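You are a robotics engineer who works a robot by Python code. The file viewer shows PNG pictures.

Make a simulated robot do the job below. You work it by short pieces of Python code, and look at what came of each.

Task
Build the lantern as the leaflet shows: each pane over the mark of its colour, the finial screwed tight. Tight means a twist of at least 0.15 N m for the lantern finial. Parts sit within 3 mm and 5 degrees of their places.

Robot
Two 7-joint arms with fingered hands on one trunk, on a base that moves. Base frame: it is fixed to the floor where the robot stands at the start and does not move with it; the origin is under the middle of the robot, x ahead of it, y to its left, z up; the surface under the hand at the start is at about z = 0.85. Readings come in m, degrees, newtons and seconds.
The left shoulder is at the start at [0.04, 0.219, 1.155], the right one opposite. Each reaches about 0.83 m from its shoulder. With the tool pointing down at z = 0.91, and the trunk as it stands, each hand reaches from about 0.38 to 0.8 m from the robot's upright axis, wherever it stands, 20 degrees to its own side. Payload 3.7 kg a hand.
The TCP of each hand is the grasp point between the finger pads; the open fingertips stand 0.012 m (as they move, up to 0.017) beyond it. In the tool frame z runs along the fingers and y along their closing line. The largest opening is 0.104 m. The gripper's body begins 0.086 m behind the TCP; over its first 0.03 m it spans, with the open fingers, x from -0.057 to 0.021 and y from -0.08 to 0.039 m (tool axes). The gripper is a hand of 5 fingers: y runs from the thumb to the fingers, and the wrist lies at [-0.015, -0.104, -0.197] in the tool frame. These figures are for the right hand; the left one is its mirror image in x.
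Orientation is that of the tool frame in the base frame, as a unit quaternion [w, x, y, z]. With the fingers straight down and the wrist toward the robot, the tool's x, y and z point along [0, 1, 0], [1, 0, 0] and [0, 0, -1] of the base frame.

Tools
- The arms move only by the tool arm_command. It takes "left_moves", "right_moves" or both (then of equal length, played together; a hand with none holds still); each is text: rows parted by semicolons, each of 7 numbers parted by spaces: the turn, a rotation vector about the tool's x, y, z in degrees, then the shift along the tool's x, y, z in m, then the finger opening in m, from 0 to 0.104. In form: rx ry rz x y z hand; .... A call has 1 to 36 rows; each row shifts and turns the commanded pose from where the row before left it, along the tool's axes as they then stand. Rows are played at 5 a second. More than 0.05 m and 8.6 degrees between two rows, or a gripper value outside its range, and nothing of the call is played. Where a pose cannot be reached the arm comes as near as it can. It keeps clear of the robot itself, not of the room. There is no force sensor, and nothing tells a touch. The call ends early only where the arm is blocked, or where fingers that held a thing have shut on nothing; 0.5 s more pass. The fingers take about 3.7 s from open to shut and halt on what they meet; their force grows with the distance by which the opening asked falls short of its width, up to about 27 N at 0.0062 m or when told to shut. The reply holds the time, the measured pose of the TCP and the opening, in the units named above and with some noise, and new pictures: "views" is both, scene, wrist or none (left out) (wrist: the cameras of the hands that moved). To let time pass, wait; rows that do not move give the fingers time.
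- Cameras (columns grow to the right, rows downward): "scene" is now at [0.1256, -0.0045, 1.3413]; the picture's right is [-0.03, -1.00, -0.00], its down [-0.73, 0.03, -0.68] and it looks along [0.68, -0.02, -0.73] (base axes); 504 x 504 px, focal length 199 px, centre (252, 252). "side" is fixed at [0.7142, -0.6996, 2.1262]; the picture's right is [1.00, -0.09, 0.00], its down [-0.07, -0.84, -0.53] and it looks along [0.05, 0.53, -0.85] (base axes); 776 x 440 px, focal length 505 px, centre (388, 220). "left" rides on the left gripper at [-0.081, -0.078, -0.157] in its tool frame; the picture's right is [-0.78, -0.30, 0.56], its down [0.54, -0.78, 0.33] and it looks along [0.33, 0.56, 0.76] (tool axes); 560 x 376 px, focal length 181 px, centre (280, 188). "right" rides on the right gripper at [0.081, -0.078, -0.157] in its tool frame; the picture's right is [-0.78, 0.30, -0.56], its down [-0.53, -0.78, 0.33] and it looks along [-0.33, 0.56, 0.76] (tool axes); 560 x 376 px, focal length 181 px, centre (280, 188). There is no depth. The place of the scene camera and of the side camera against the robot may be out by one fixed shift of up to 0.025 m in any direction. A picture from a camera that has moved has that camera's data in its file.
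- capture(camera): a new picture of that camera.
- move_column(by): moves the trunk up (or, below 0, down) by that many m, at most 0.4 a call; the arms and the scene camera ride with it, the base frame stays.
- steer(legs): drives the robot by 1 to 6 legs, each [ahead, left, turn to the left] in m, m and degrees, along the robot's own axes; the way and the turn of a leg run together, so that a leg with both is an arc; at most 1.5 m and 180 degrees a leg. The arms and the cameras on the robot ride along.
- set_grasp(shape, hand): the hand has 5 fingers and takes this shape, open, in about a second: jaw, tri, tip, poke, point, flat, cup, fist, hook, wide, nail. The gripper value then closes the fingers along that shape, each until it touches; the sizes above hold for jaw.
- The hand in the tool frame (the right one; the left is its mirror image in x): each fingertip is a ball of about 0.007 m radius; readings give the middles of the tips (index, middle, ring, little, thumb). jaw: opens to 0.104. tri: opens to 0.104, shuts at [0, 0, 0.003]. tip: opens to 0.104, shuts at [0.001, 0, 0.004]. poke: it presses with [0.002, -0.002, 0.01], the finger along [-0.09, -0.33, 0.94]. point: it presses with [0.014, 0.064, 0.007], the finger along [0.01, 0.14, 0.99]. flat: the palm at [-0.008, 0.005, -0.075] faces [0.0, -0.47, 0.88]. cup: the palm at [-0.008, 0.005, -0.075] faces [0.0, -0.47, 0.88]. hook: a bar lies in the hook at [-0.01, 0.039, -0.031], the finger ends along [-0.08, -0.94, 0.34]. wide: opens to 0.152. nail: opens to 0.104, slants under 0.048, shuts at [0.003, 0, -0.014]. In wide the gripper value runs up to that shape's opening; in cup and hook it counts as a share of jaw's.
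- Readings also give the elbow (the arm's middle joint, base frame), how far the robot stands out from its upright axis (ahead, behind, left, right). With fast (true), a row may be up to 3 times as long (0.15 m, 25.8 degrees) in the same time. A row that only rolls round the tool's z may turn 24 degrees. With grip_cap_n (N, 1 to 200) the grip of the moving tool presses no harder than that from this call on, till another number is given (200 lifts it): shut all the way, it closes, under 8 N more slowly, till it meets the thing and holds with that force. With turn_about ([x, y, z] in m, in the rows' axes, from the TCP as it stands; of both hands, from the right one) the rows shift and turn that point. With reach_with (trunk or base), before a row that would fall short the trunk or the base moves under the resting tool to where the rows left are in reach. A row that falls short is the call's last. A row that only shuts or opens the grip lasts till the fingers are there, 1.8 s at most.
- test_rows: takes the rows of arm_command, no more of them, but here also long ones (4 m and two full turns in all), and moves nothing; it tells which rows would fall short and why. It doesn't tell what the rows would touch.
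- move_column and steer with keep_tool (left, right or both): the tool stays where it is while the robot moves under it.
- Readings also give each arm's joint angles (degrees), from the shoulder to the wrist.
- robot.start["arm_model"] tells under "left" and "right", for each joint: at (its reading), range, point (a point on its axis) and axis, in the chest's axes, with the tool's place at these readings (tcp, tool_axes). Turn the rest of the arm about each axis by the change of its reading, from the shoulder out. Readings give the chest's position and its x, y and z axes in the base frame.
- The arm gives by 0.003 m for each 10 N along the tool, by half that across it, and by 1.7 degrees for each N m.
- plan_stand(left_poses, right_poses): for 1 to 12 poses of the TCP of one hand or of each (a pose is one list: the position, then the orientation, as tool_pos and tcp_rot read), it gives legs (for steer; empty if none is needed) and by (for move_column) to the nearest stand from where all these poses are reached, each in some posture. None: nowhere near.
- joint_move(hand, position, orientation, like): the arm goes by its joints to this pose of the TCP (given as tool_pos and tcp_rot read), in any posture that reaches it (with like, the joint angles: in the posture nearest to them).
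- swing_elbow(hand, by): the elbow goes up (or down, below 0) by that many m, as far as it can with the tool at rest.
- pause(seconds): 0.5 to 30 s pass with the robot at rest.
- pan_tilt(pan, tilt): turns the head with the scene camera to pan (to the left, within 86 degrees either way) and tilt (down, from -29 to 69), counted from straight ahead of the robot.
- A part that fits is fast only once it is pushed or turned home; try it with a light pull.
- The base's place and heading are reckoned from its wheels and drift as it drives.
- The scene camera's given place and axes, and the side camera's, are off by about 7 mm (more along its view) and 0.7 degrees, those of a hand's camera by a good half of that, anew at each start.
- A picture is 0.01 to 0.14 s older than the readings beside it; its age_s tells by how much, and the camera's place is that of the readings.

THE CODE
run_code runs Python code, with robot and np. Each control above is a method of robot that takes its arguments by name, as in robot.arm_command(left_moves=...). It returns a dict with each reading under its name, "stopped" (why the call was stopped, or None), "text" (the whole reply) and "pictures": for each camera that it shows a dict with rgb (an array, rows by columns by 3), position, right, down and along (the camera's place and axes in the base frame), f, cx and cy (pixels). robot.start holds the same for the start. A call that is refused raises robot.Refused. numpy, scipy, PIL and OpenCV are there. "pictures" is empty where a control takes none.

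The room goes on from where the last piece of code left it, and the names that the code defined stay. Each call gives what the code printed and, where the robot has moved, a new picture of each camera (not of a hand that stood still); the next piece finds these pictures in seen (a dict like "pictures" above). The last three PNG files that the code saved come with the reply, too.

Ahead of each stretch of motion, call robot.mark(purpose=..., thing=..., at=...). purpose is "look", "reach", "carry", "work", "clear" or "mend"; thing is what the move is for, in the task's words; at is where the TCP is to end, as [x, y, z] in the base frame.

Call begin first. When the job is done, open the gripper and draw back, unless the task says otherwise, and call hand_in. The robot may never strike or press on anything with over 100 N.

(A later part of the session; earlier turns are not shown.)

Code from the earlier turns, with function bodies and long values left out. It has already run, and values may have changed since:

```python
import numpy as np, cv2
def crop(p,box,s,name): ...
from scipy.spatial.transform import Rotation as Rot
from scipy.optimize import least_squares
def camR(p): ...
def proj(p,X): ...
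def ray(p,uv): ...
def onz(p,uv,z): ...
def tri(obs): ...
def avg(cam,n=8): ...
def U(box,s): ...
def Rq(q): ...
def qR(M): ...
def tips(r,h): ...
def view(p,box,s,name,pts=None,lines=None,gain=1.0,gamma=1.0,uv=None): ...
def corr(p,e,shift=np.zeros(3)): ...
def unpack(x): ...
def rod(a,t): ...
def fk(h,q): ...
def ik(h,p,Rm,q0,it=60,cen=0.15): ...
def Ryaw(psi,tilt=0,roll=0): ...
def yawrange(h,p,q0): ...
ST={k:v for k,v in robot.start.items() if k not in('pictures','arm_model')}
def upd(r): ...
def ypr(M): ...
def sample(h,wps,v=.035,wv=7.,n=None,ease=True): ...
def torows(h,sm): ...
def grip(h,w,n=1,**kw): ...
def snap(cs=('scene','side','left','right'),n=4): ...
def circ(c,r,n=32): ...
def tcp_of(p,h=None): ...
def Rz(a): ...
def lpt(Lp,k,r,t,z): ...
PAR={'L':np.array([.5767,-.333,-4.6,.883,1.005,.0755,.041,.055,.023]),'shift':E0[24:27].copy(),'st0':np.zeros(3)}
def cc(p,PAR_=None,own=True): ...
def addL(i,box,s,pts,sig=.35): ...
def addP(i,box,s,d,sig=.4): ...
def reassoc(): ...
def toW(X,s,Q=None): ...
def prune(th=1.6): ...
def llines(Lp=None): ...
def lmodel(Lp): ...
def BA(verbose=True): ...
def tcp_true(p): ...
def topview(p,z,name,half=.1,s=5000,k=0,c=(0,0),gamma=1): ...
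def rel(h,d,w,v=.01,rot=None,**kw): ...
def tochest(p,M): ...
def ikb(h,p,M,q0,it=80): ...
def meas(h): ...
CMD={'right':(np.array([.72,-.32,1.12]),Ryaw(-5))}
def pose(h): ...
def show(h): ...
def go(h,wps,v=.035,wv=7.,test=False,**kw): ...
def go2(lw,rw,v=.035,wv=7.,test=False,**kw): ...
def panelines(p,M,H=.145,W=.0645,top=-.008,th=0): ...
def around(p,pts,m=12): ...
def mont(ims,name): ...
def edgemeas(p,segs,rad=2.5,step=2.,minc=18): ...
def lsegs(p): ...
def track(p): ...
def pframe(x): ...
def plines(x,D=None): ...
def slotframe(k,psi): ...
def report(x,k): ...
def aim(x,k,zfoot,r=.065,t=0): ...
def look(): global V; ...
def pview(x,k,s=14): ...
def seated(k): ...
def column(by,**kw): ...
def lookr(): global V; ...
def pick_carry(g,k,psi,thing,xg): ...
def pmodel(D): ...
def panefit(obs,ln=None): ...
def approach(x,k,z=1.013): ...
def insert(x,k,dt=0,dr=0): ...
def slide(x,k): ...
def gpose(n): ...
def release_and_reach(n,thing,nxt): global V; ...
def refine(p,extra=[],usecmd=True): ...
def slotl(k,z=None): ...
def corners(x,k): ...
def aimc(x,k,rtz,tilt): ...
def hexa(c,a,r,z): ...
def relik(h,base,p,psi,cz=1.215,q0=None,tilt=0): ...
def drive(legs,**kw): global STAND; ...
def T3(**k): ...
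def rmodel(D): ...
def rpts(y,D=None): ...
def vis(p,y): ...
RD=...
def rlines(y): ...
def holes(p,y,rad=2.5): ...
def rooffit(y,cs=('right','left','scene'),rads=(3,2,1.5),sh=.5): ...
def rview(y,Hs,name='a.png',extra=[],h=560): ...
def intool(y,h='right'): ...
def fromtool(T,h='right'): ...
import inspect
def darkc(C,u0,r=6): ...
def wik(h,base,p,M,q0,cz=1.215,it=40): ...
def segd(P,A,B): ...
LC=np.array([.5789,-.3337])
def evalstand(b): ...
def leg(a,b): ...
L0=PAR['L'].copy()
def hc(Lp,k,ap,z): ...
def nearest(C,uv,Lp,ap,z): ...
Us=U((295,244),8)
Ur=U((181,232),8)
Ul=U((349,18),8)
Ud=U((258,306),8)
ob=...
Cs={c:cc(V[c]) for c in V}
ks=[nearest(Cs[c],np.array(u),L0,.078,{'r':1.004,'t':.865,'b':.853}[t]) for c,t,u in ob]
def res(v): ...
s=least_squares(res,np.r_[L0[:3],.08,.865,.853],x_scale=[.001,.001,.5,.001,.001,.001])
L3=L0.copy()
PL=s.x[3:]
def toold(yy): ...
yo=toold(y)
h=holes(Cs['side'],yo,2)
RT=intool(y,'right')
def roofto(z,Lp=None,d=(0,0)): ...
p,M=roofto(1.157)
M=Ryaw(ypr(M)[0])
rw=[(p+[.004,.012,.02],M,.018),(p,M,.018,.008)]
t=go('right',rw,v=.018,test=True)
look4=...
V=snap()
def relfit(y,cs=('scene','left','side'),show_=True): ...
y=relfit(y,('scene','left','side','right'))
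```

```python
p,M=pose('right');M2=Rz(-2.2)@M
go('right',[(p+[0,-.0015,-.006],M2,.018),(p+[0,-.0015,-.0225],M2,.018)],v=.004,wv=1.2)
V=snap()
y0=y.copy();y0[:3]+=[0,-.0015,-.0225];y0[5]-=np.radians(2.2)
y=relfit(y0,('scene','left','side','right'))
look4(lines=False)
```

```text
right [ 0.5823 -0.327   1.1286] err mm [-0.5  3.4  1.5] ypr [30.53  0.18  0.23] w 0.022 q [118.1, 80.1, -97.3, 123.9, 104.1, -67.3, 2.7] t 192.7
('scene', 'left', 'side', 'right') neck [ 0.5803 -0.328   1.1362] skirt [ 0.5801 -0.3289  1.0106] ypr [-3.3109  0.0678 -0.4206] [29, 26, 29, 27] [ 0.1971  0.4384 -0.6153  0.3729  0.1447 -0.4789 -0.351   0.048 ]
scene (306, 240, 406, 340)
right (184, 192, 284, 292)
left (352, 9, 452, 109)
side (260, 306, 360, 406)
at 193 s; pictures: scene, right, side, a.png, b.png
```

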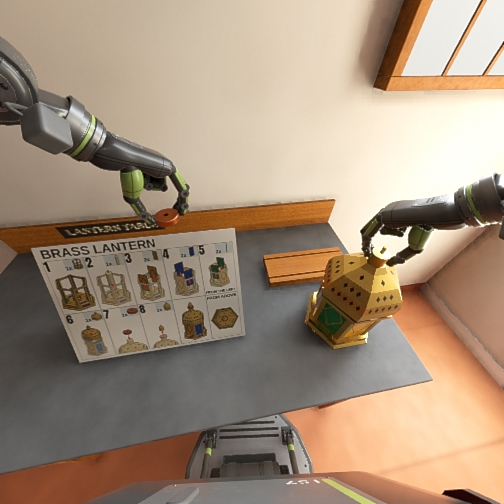

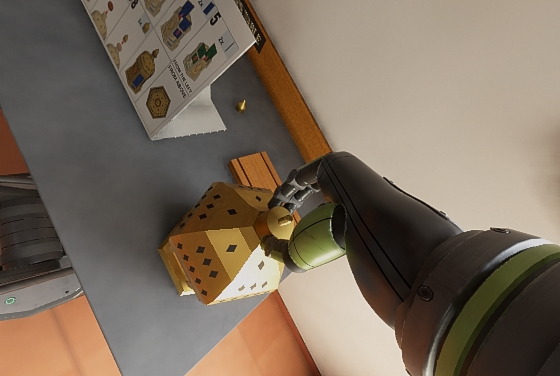

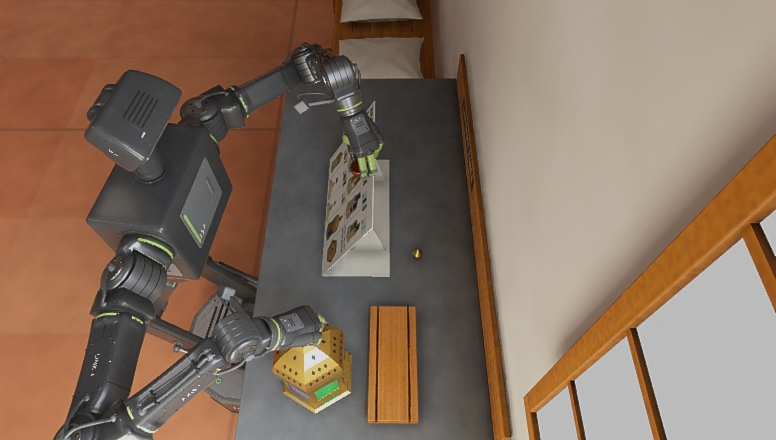

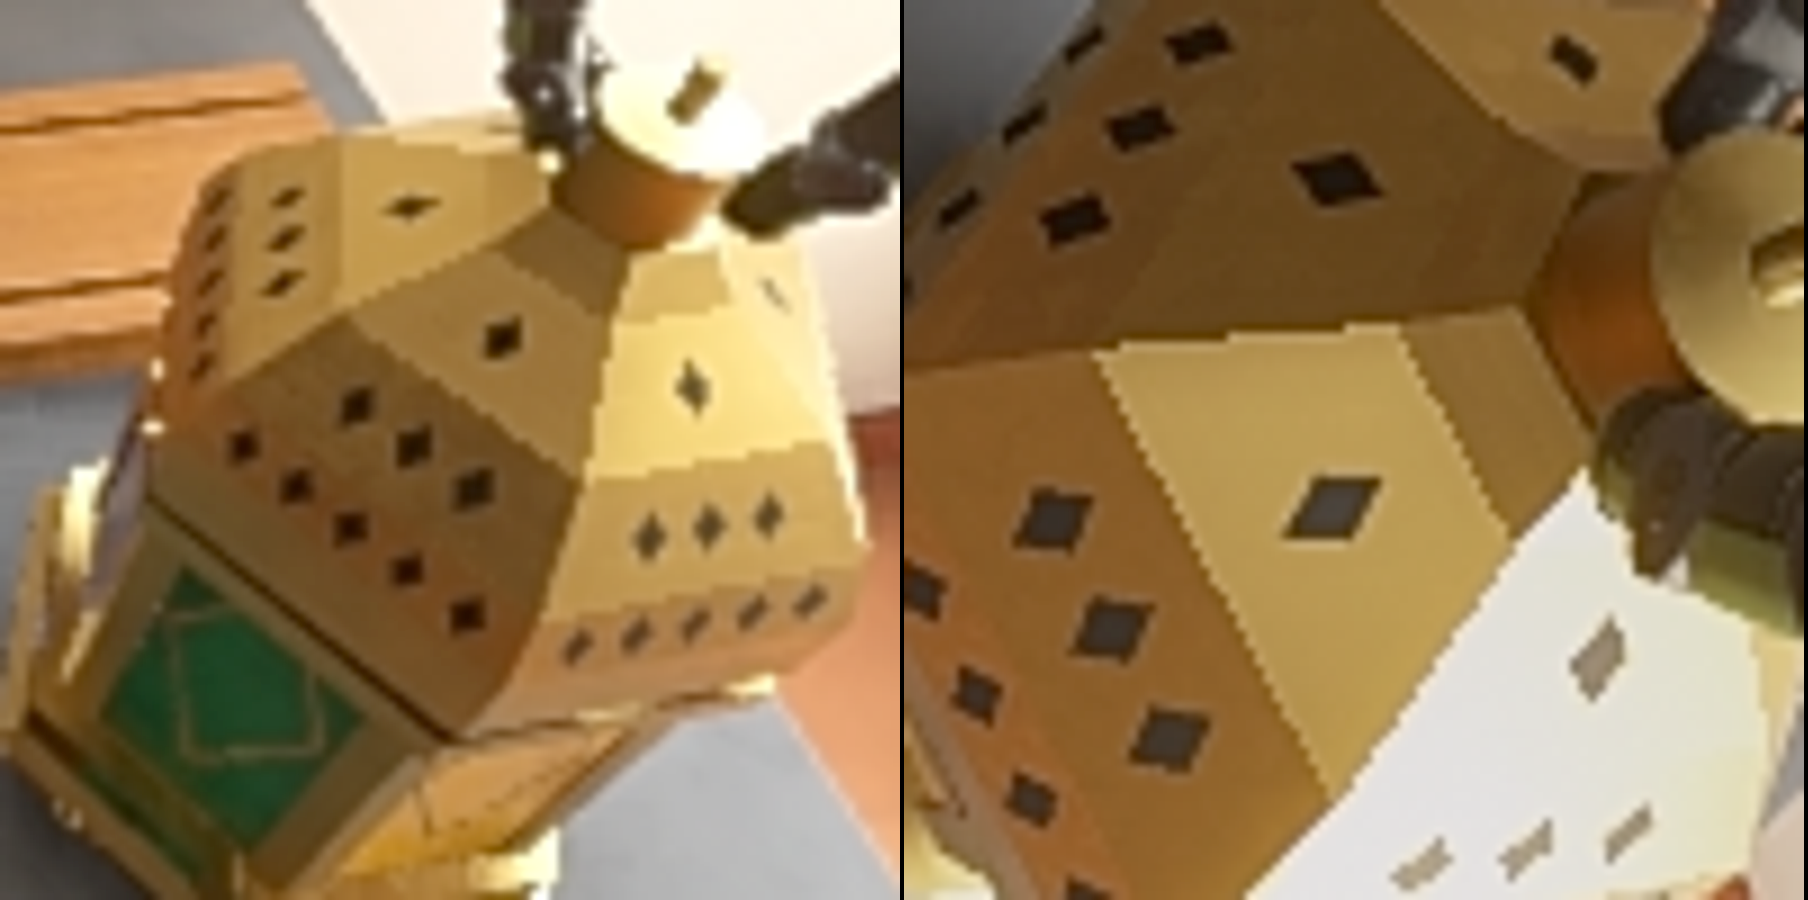

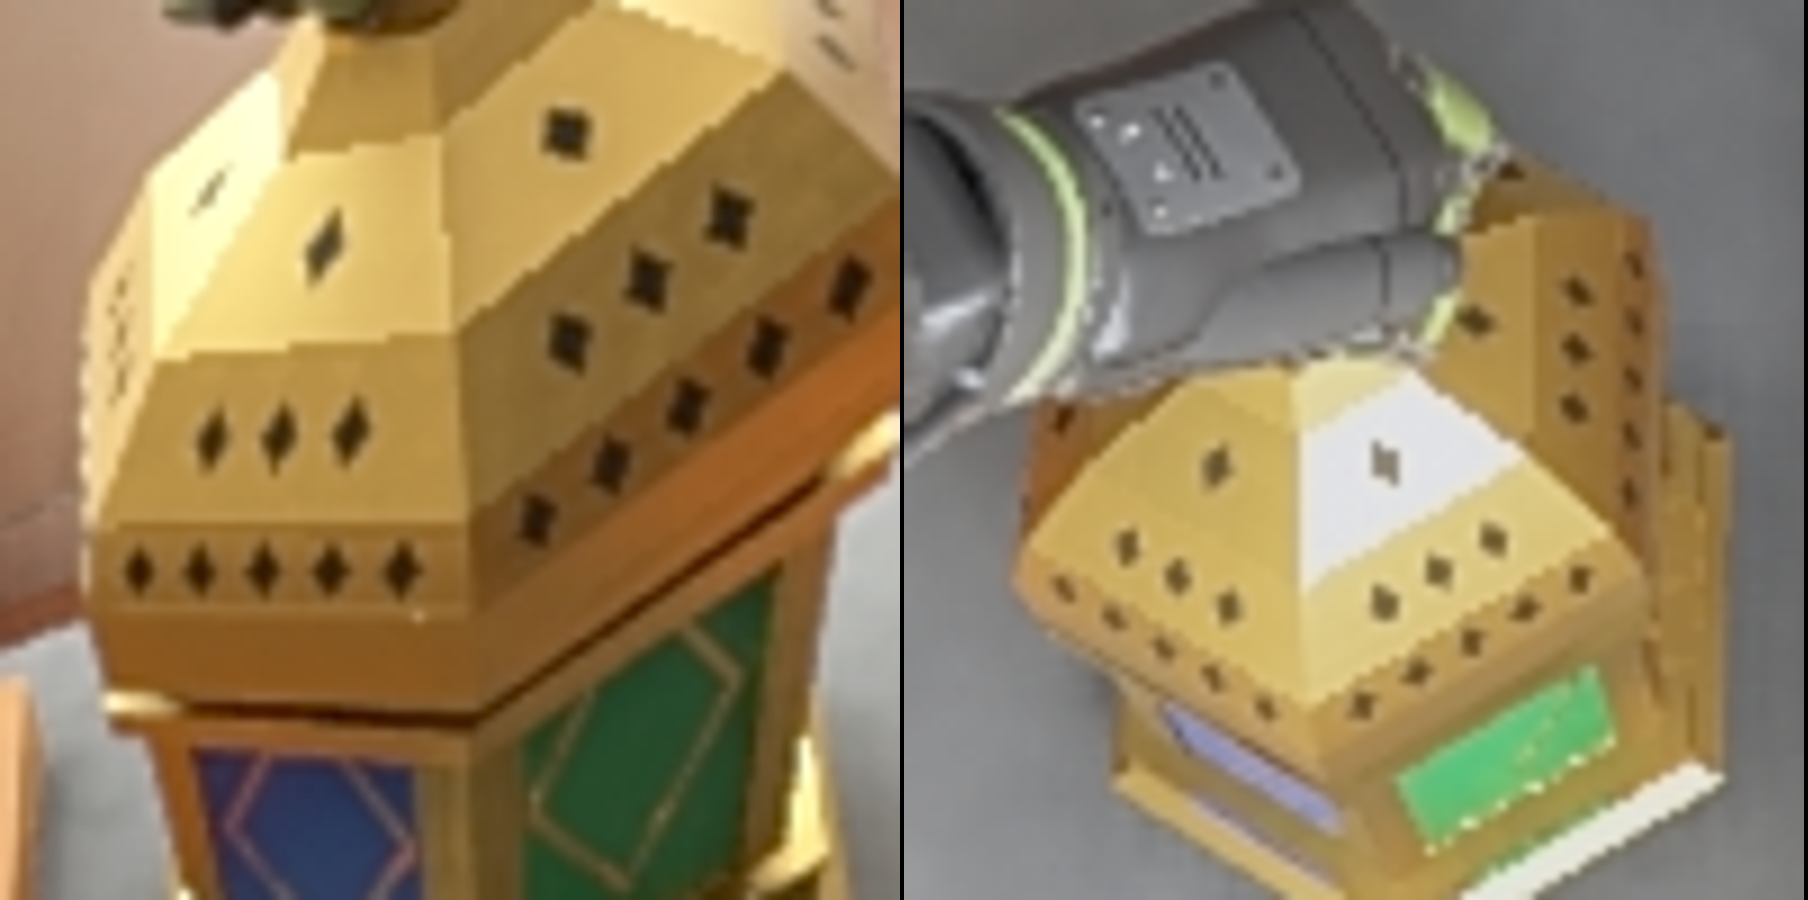

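```python
p,M=pose('right')
go('right',[(p+[0,-.0012,-.003],Rz(-.4)@M,.018)],v=.002)
V=snap()
y0=y.copy();y0[:3]+=[0,-.001,-.002]
y=relfit(y0,('scene','left','side','right'));print(tcp_of(V['right'])[0]-CMD['right'][0],ST['right_fingertips'])
look4(lines=False)
```

```text
right [ 0.5819 -0.328   1.1248] err mm [-0.9  3.6  0.7] ypr [30.   -0.17 -0.01] w 0.0223 q [117.7, 80.7, -97.5, 124.5, 103.1, -66.6, 3.1] t 194.0
('scene', 'left', 'side', 'right') neck [ 0.5802 -0.3292  1.1321] skirt [ 0.5808 -0.3303  1.0065] ypr [-3.7476 -0.3339 -0.4741] [30, 23, 28, 23] [ 0.1551  0.0932 -0.8034  0.0634  0.3723 -0.5454 -0.4236  0.2566]
[-0.0015  0.0035  0.0007] [[0.0083, 0.0177, 0.0038], [-0.0092, 0.0181, 0.0036], [-0.0243, -0.0047, -0.0659], [-0.0367, -0.0048, -0.0701], [0.0004, -0.0215, 0.0031]]
scene (306, 240, 406, 340)
right (184, 191, 284, 291)
left (352, 9, 452, 109)
side (260, 306, 360, 406)
at 194 s; pictures: scene, right, side, a.png, b.png
```

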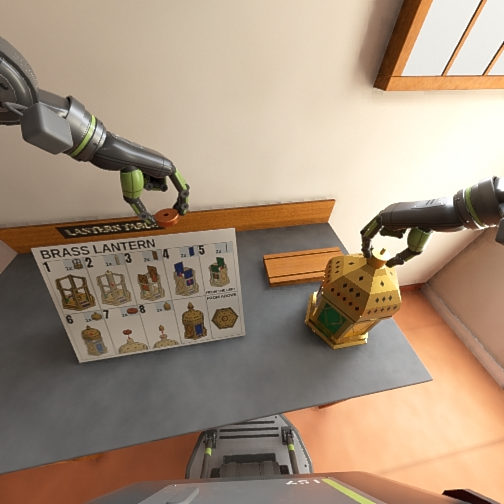

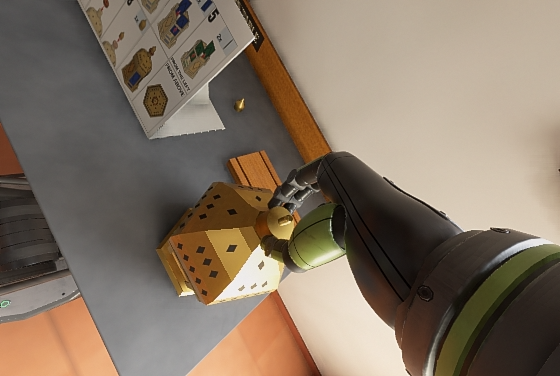

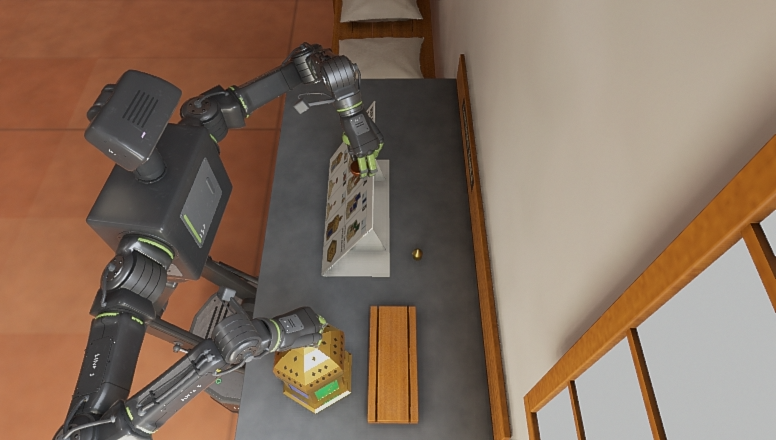

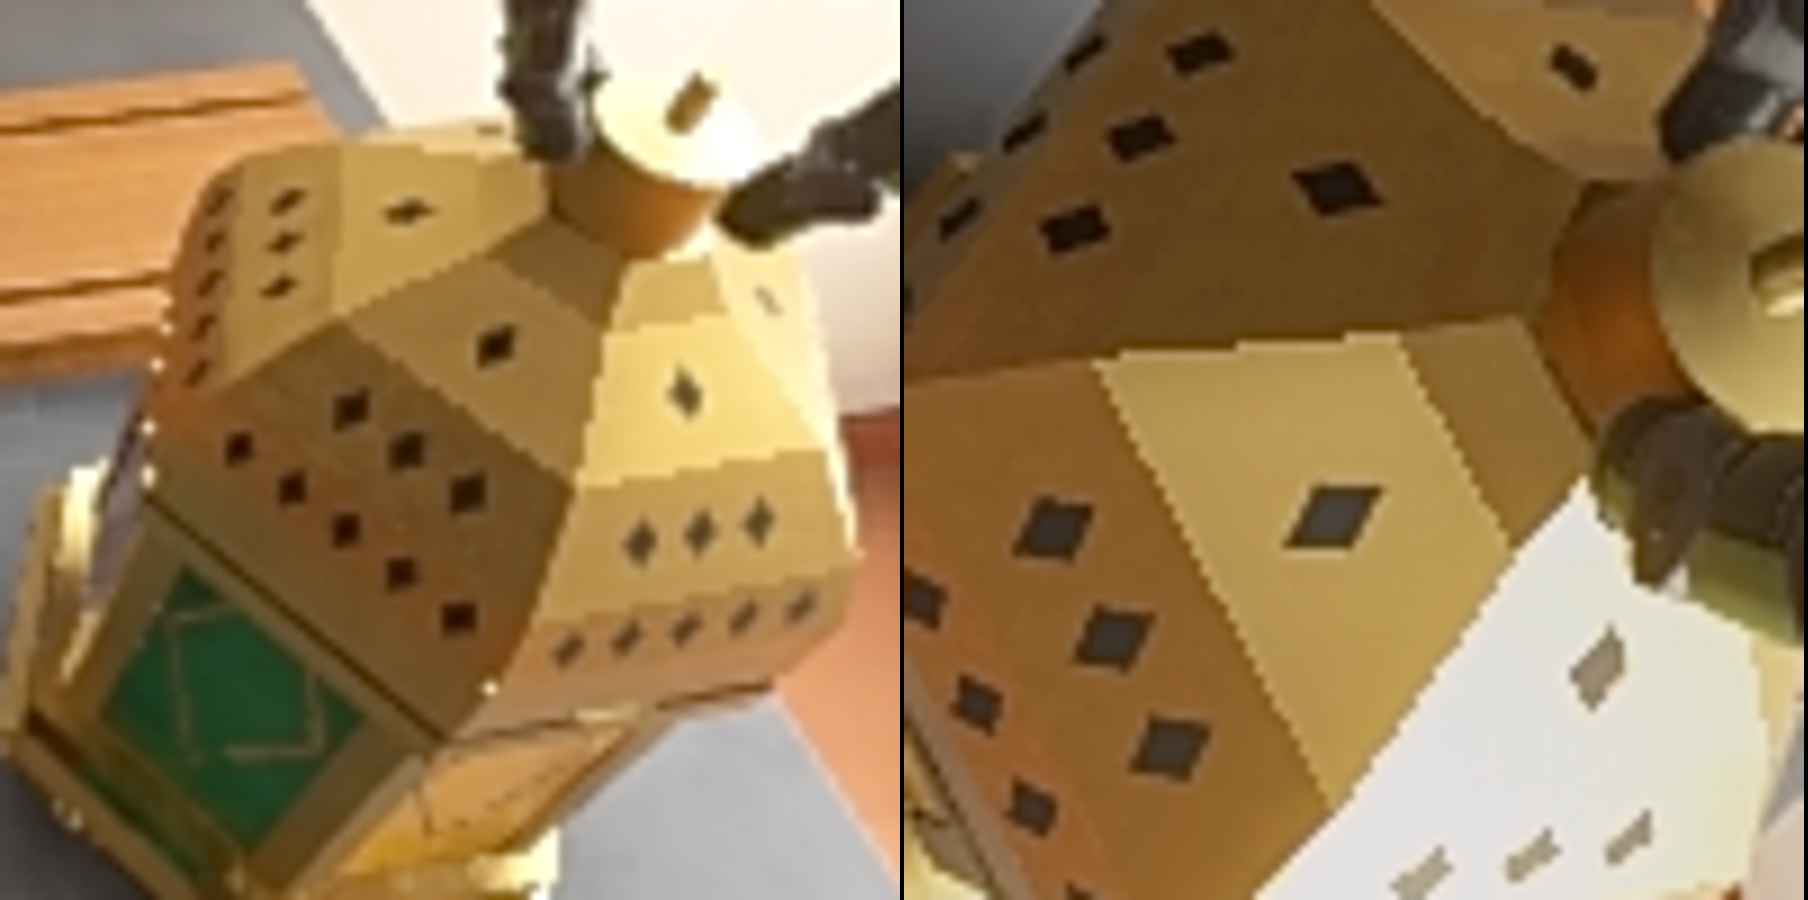

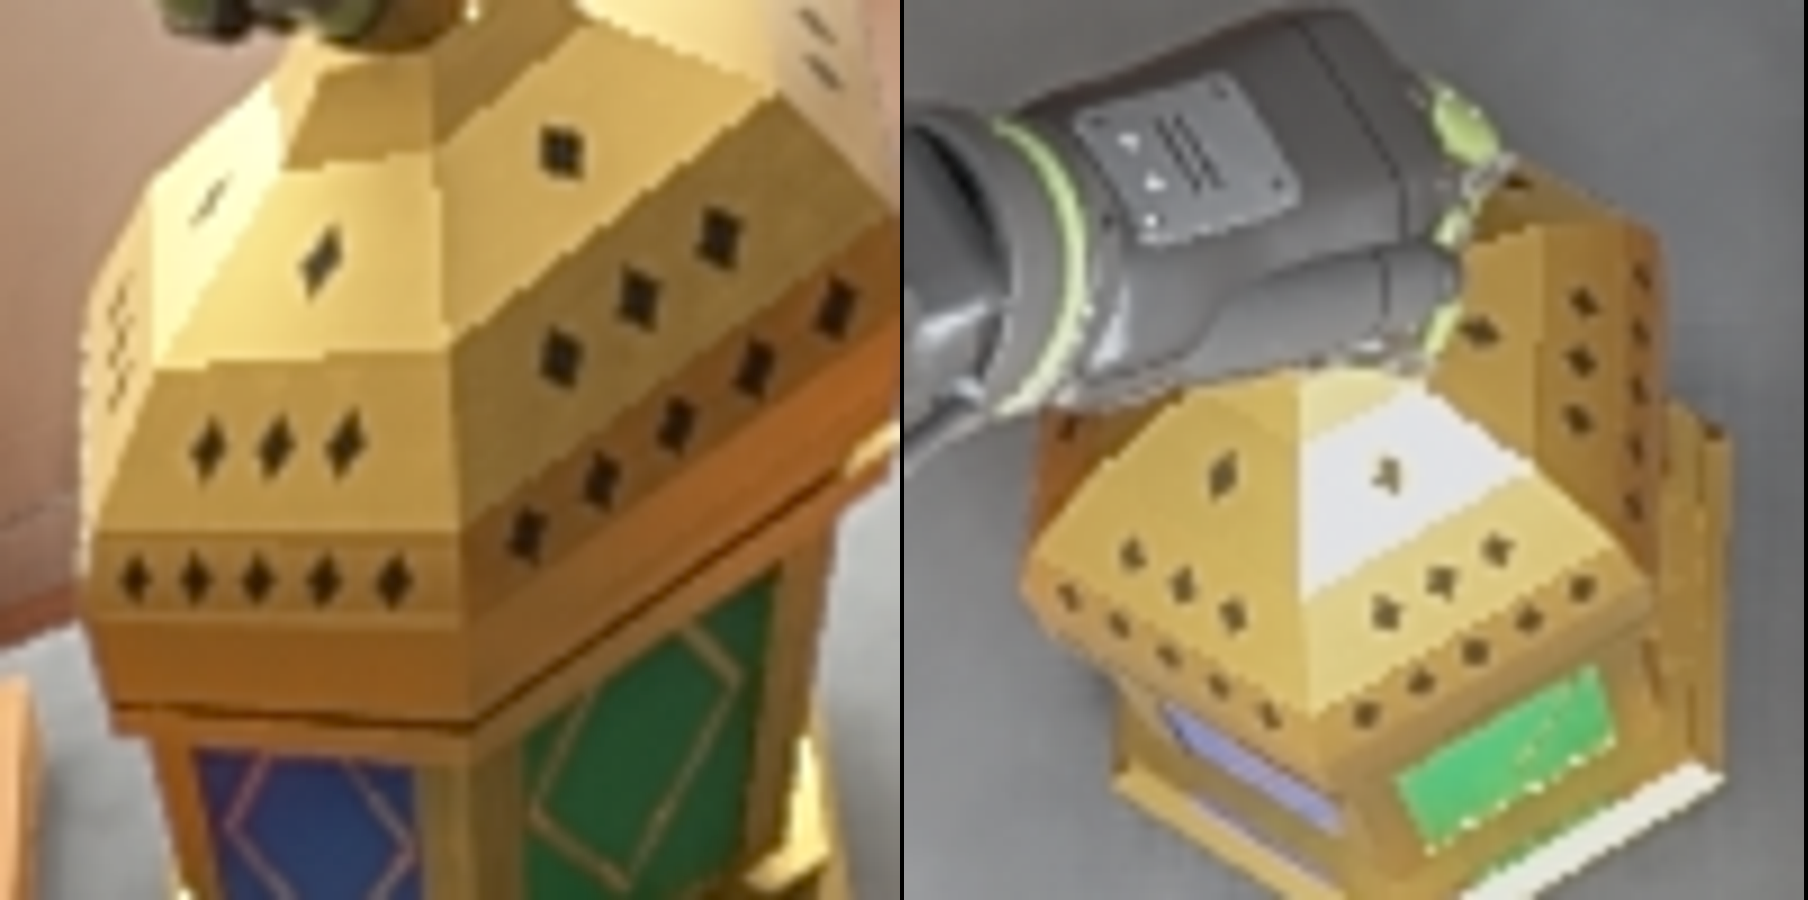

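```python
p,M=pose('right')
go('right',[(p+[-.0004,0,-.0055],M,.018)],v=.002)
V=snap()
y0=y.copy();y0[:3]+=[0,0,-.002]
y=relfit(y0,('scene','left','side','right'));print(tcp_of(V['right'])[0]-CMD['right'][0],ST['right_fingertips'])
look4(lines=False)
FN=np.array([.866,-.0214,.872]);FN=Rz(L3[2]-L0[2])@(FN-np.r_[L0[:2],0])+np.r_[L3[:2],0];print(FN)
ims=[]
for c,X in(('right',FN),('side',np.array([.866,-.0214,.872]))):
    C=cc(V[c]);bx=around(C,[X],15);print(bx);ims.append(view(C,bx,24,None,pts=[X,X+[0,0,.027]],gamma=.7))
mont(ims,'c.png')
```

```text
right [ 0.5809 -0.3284  1.12  ] err mm [-1.5  3.2  1.4] ypr [29.98 -0.26 -0.22] w 0.0222 q [117.1, 81.1, -97.7, 125.1, 102.4, -65.9, 3.1] t 195.2
('scene', 'left', 'side', 'right') neck [ 0.5797 -0.3285  1.1282] skirt [ 0.5808 -0.329   1.0026] ypr [-4.4114 -0.5415 -0.1869] [29, 24, 28, 19] [ 0.5392  0.4154 -0.4872 -0.1465 -0.0257 -0.2206 -0.4003  0.1777]
[-0.0013  0.0043  0.0016] [[0.0091, 0.0169, 0.0029], [-0.0101, 0.0173, 0.0041], [-0.0243, -0.0047, -0.0659], [-0.0367, -0.0048, -0.0701], [0.0004, -0.0215, 0.0031]]
scene (306, 240, 406, 340)
right (185, 191, 285, 291)
left (352, 9, 452, 109)
side (260, 306, 360, 406)
[ 0.8656 -0.015   0.872 ]
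(224, 88, 254, 118)
(402, 238, 432, 268)
at 195 s; pictures: scene, right, side, a.png, b.png, c.png
```

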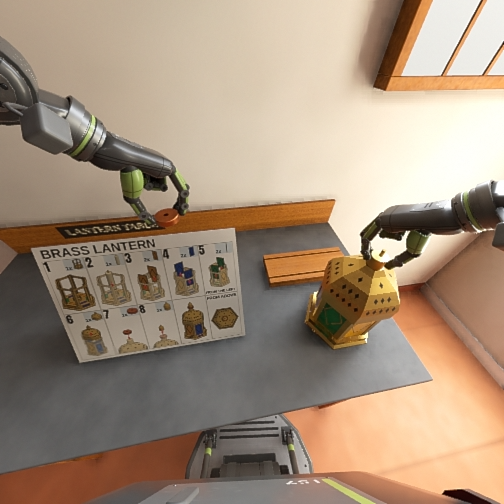

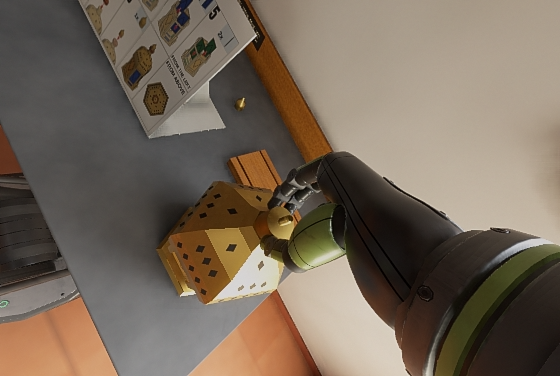

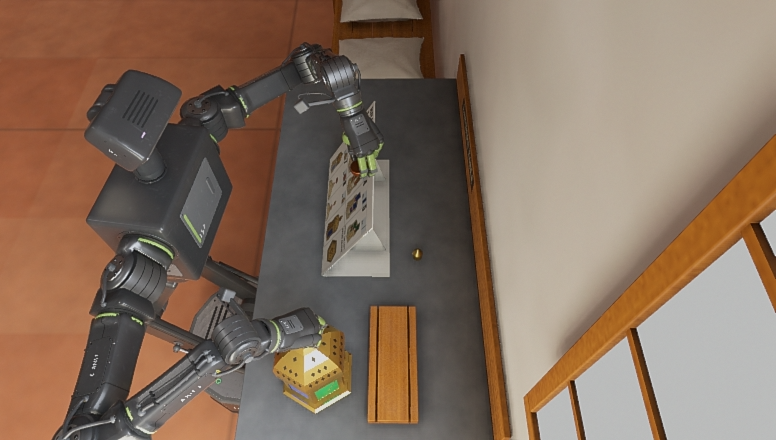

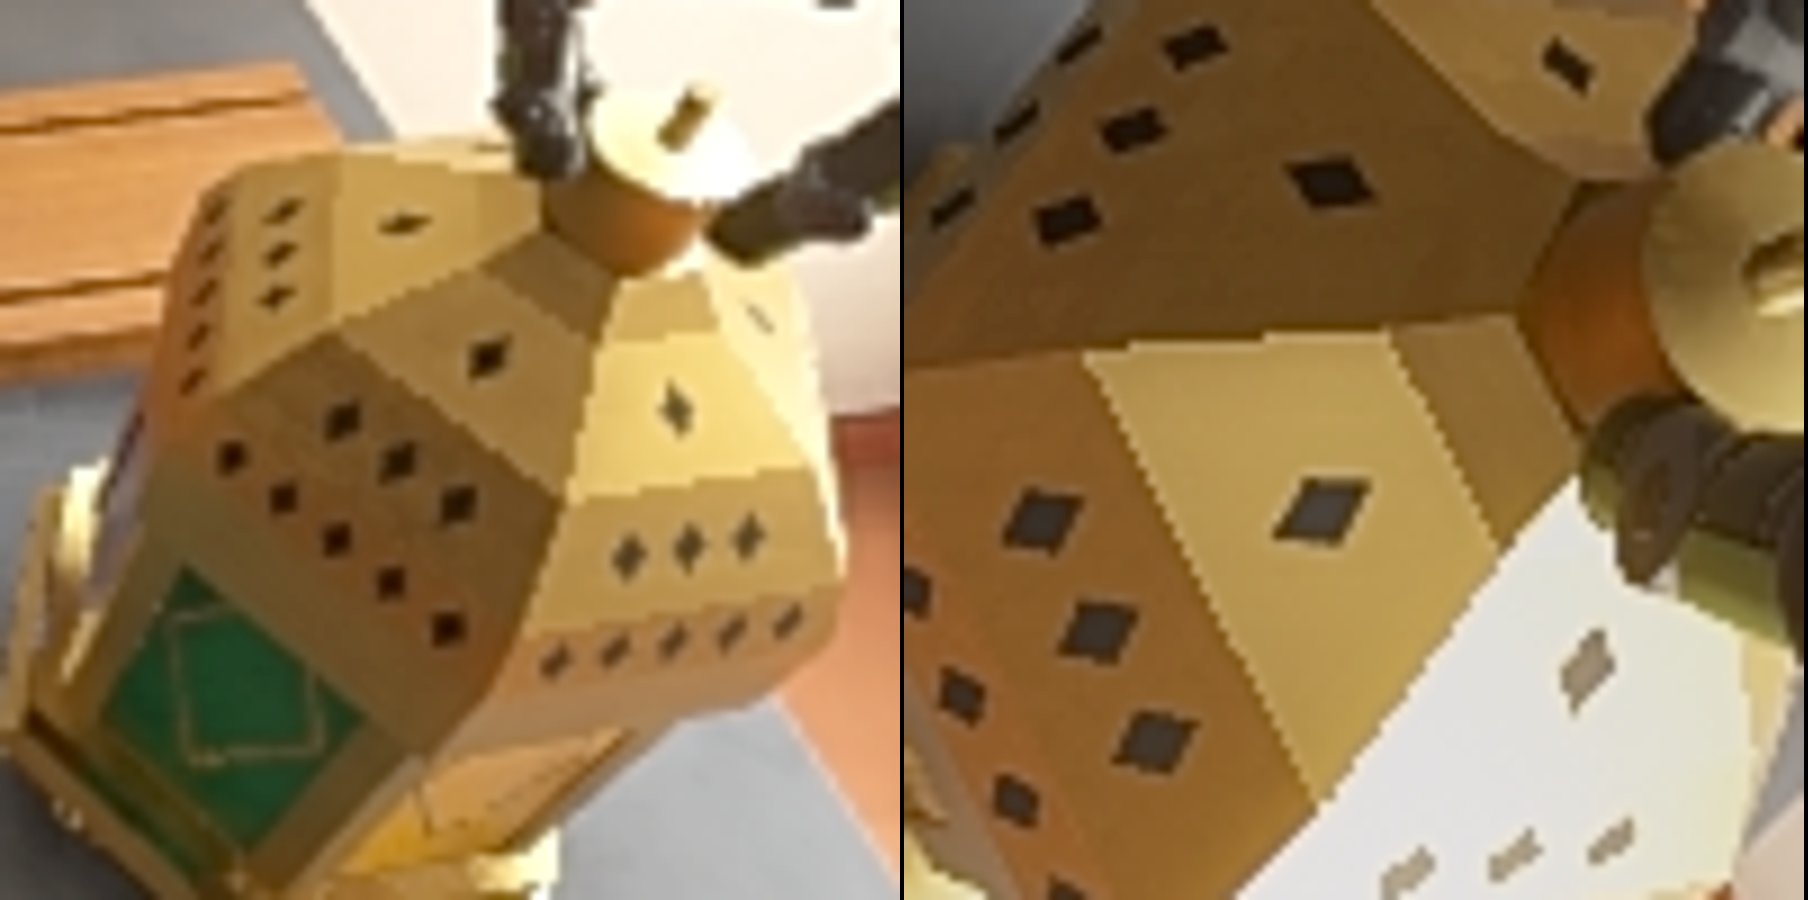

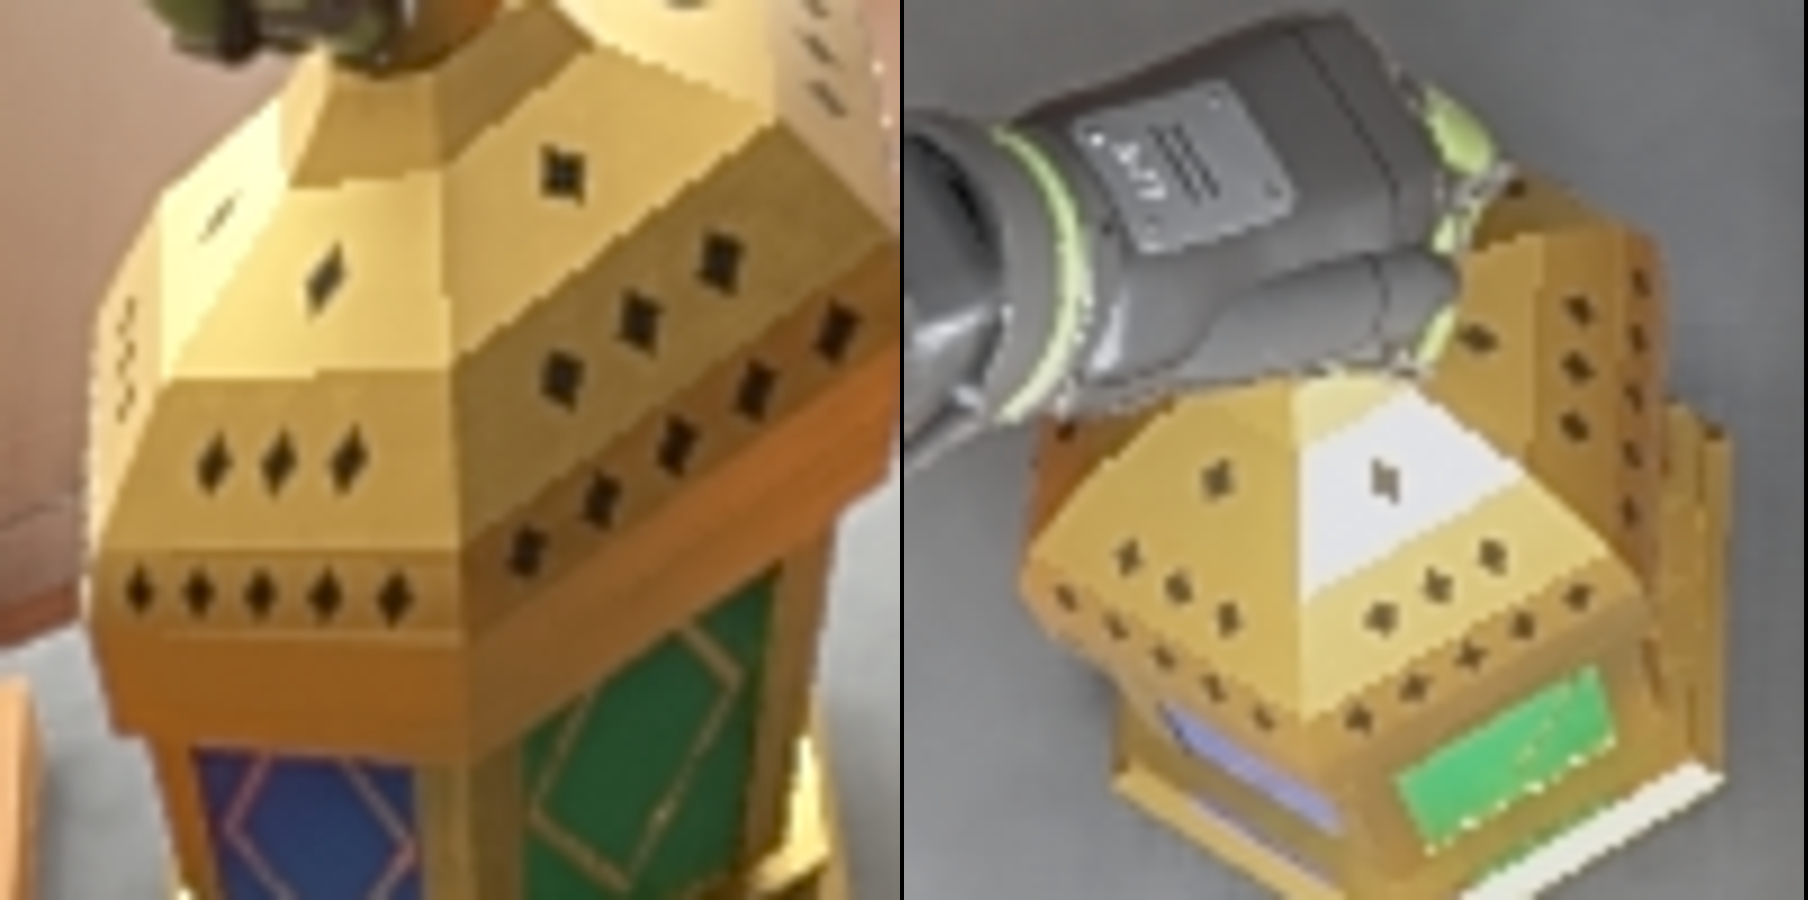

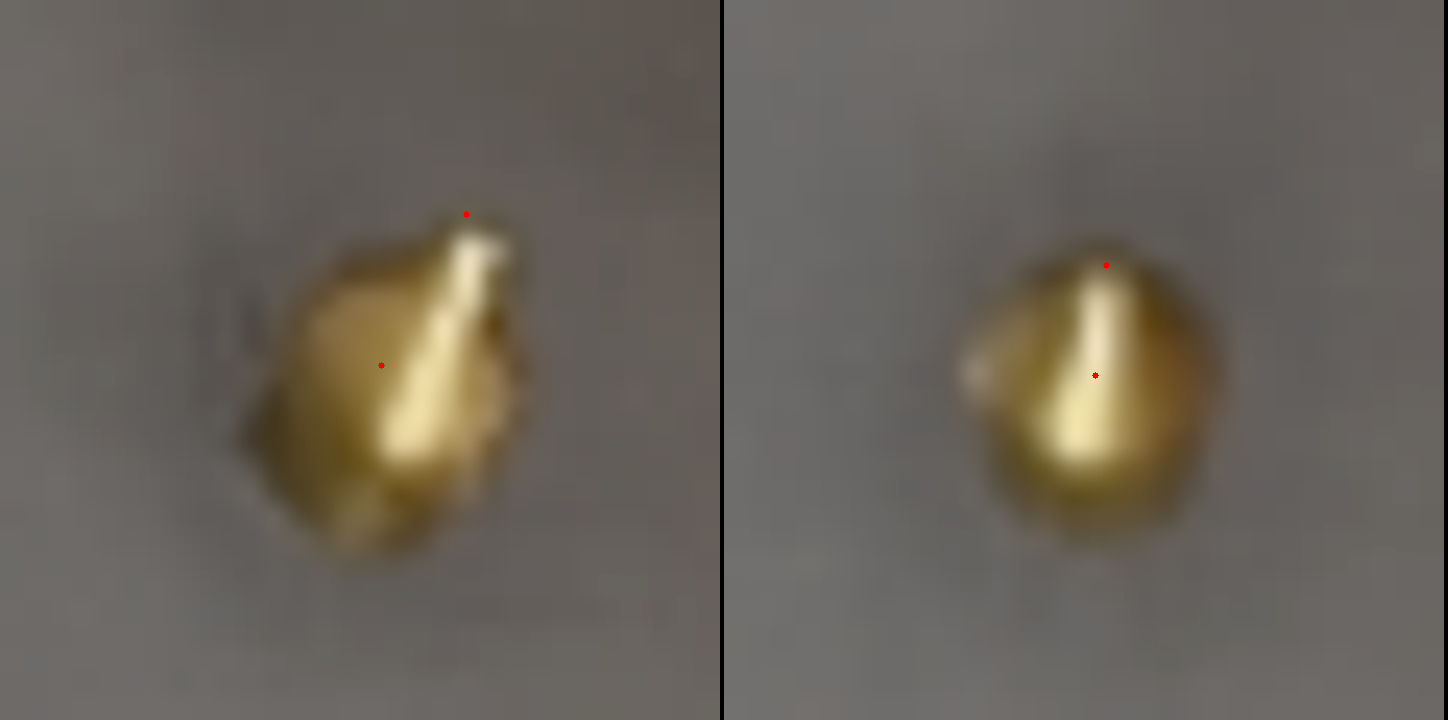

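```python
Vb=V
robot.mark(purpose='work',thing='roof',at=[.581,-.329,1.119])
p,M=pose('right')
go('right',[(p+[0,0,-.005],M,.018)],v=.002)
V=snap()
y=relfit(y,('scene','left','side','right'));print(tcp_of(V['right'])[0]-CMD['right'][0],ST['right_fingertips'])
def hshift(A,B,c,yy):
    ha=dict(holes(cc(A[c]),yy,2));hb=dict(holes(cc(B[c]),yy,2));k=[i for i in ha if i in hb]
    return np.median([hb[i]-ha[i] for i in k],0),len(k)
print(hshift(Vb,V,'side',toold(y)),hshift(Vb,V,'left',y),hshift(Vb,V,'scene',y))
mont([view(cc(W['left']),(352,0,462,140),6,None) for W in(Vb,V)],'a.png')
```

```text
right [ 0.5825 -0.3291  1.1189] err mm [0.1 2.4 5.3] ypr [29.93 -0.46 -0.11] w 0.0226 q [116.8, 81.2, -97.7, 125.0, 102.2, -65.6, 3.0] t 196.3
('scene', 'left', 'side', 'right') neck [ 0.5806 -0.3297  1.1273] skirt [ 0.5814 -0.3293  1.0016] ypr [-4.2243 -0.3683  0.1941] [29, 26, 28, 23] [ 0.6204  0.6219 -0.1378  0.0921 -0.3899 -0.4773 -0.0224  0.1322]
[0.0001 0.0032 0.0048] [[0.0075, 0.0157, 0.0035], [-0.0101, 0.0173, 0.0041], [-0.0243, -0.0047, -0.0659], [-0.0367, -0.0048, -0.0701], [0.0004, -0.0215, 0.0031]]
(array([0.0576, 0.1001]), 28) (array([-0.2157,  0.1877]), 26) (array([-0.0922, -0.2324]), 29)
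at 196 s; pictures: scene, side, a.png
```

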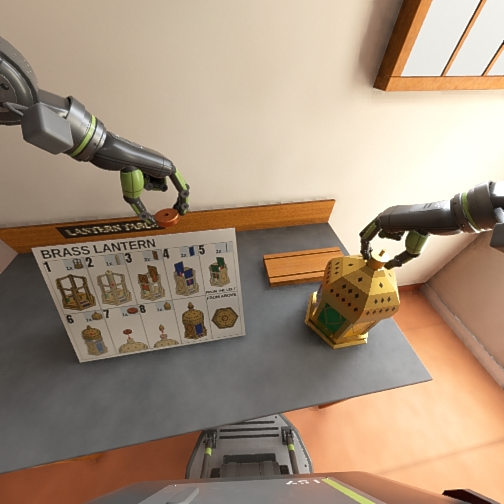

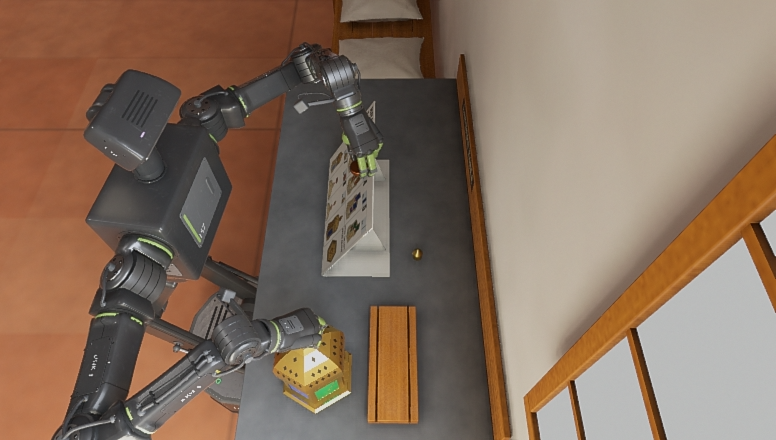

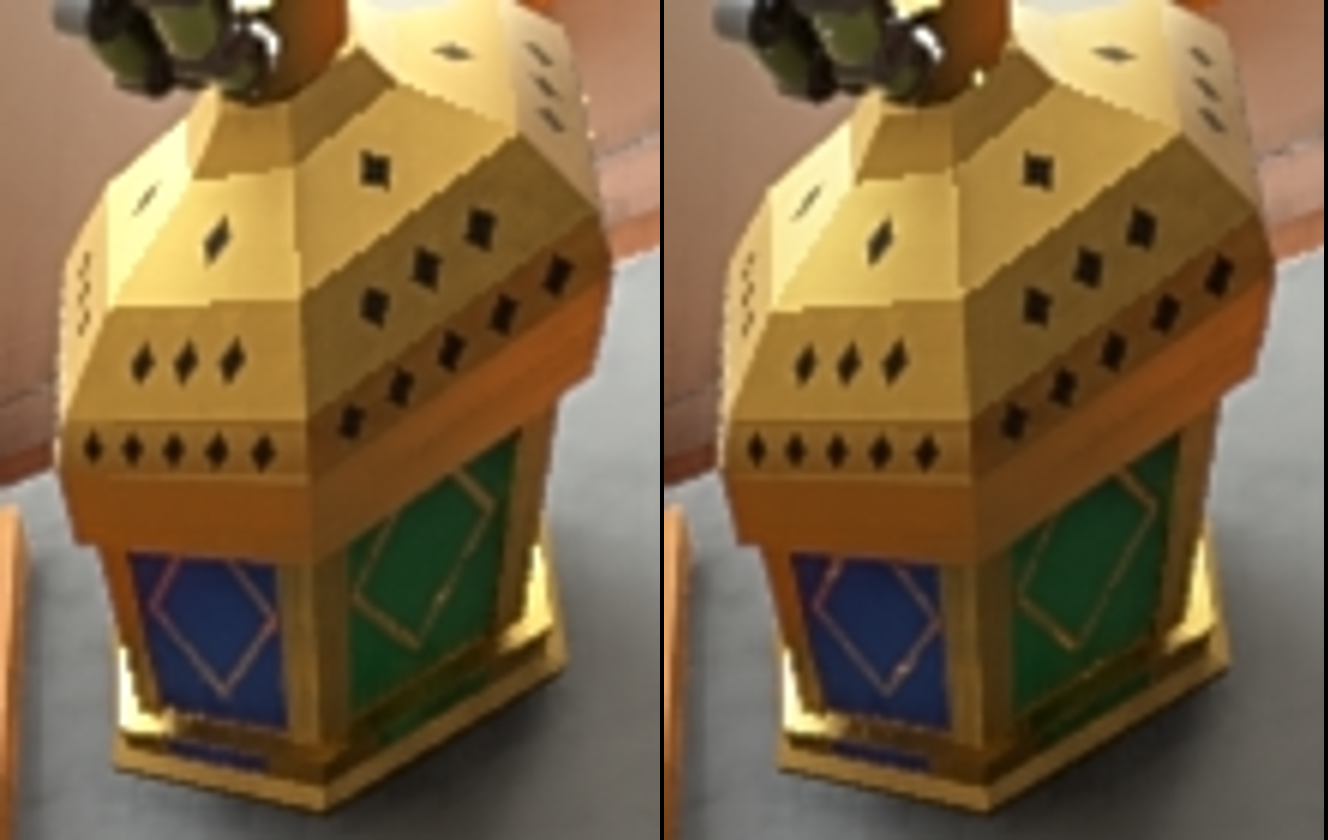

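```python
Vp=V
p,M=pose('right')
go('right',[(np.r_[p[:2],1.1225],M,.018)],v=.003)
V=snap()
y2=relfit(y,('scene','left','side','right'));print(tcp_of(V['right'])[0]-CMD['right'][0],ST['right_fingertips'])
print(hshift(Vp,V,'side',toold(y)),hshift(Vp,V,'left',y),hshift(Vp,V,'scene',y))
mont([view(cc(W['left']),(352,0,462,140),6,None) for W in(Vp,V)],'a.png')
mont([view(cc(W['scene']),(300,240,410,355),6,None) for W in(Vp,V)],'b.png')
```

```text
right [ 0.581  -0.3285  1.1232] err mm [-1.5  3.1  0.7] ypr [30.03  0.11 -0.02] w 0.0222 q [117.2, 80.8, -97.1, 124.8, 102.9, -66.7, 3.3] t 197.6
('scene', 'left', 'side', 'right') neck [ 0.5793 -0.33    1.1307] skirt [ 0.5806 -0.3305  1.0051] ypr [-4.2149 -0.6447 -0.1916] [29, 27, 30, 24] [ 0.056   0.5399 -1.4155  1.2757 -0.1672 -0.9578 -0.0408 -0.1091]
[-0.0013  0.0032  0.0016] [[0.0083, 0.0168, 0.0031], [-0.0101, 0.0173, 0.0041], [-0.0243, -0.0047, -0.0659], [-0.0367, -0.0048, -0.0701], [0.0004, -0.0215, 0.0031]]
(array([-0.4246, -0.549 ]), 28) (array([ 0.4843, -1.723 ]), 26) (array([ 0.8594, -0.2527]), 29)
at 198 s; pictures: scene, right, side, a.png, b.png
```

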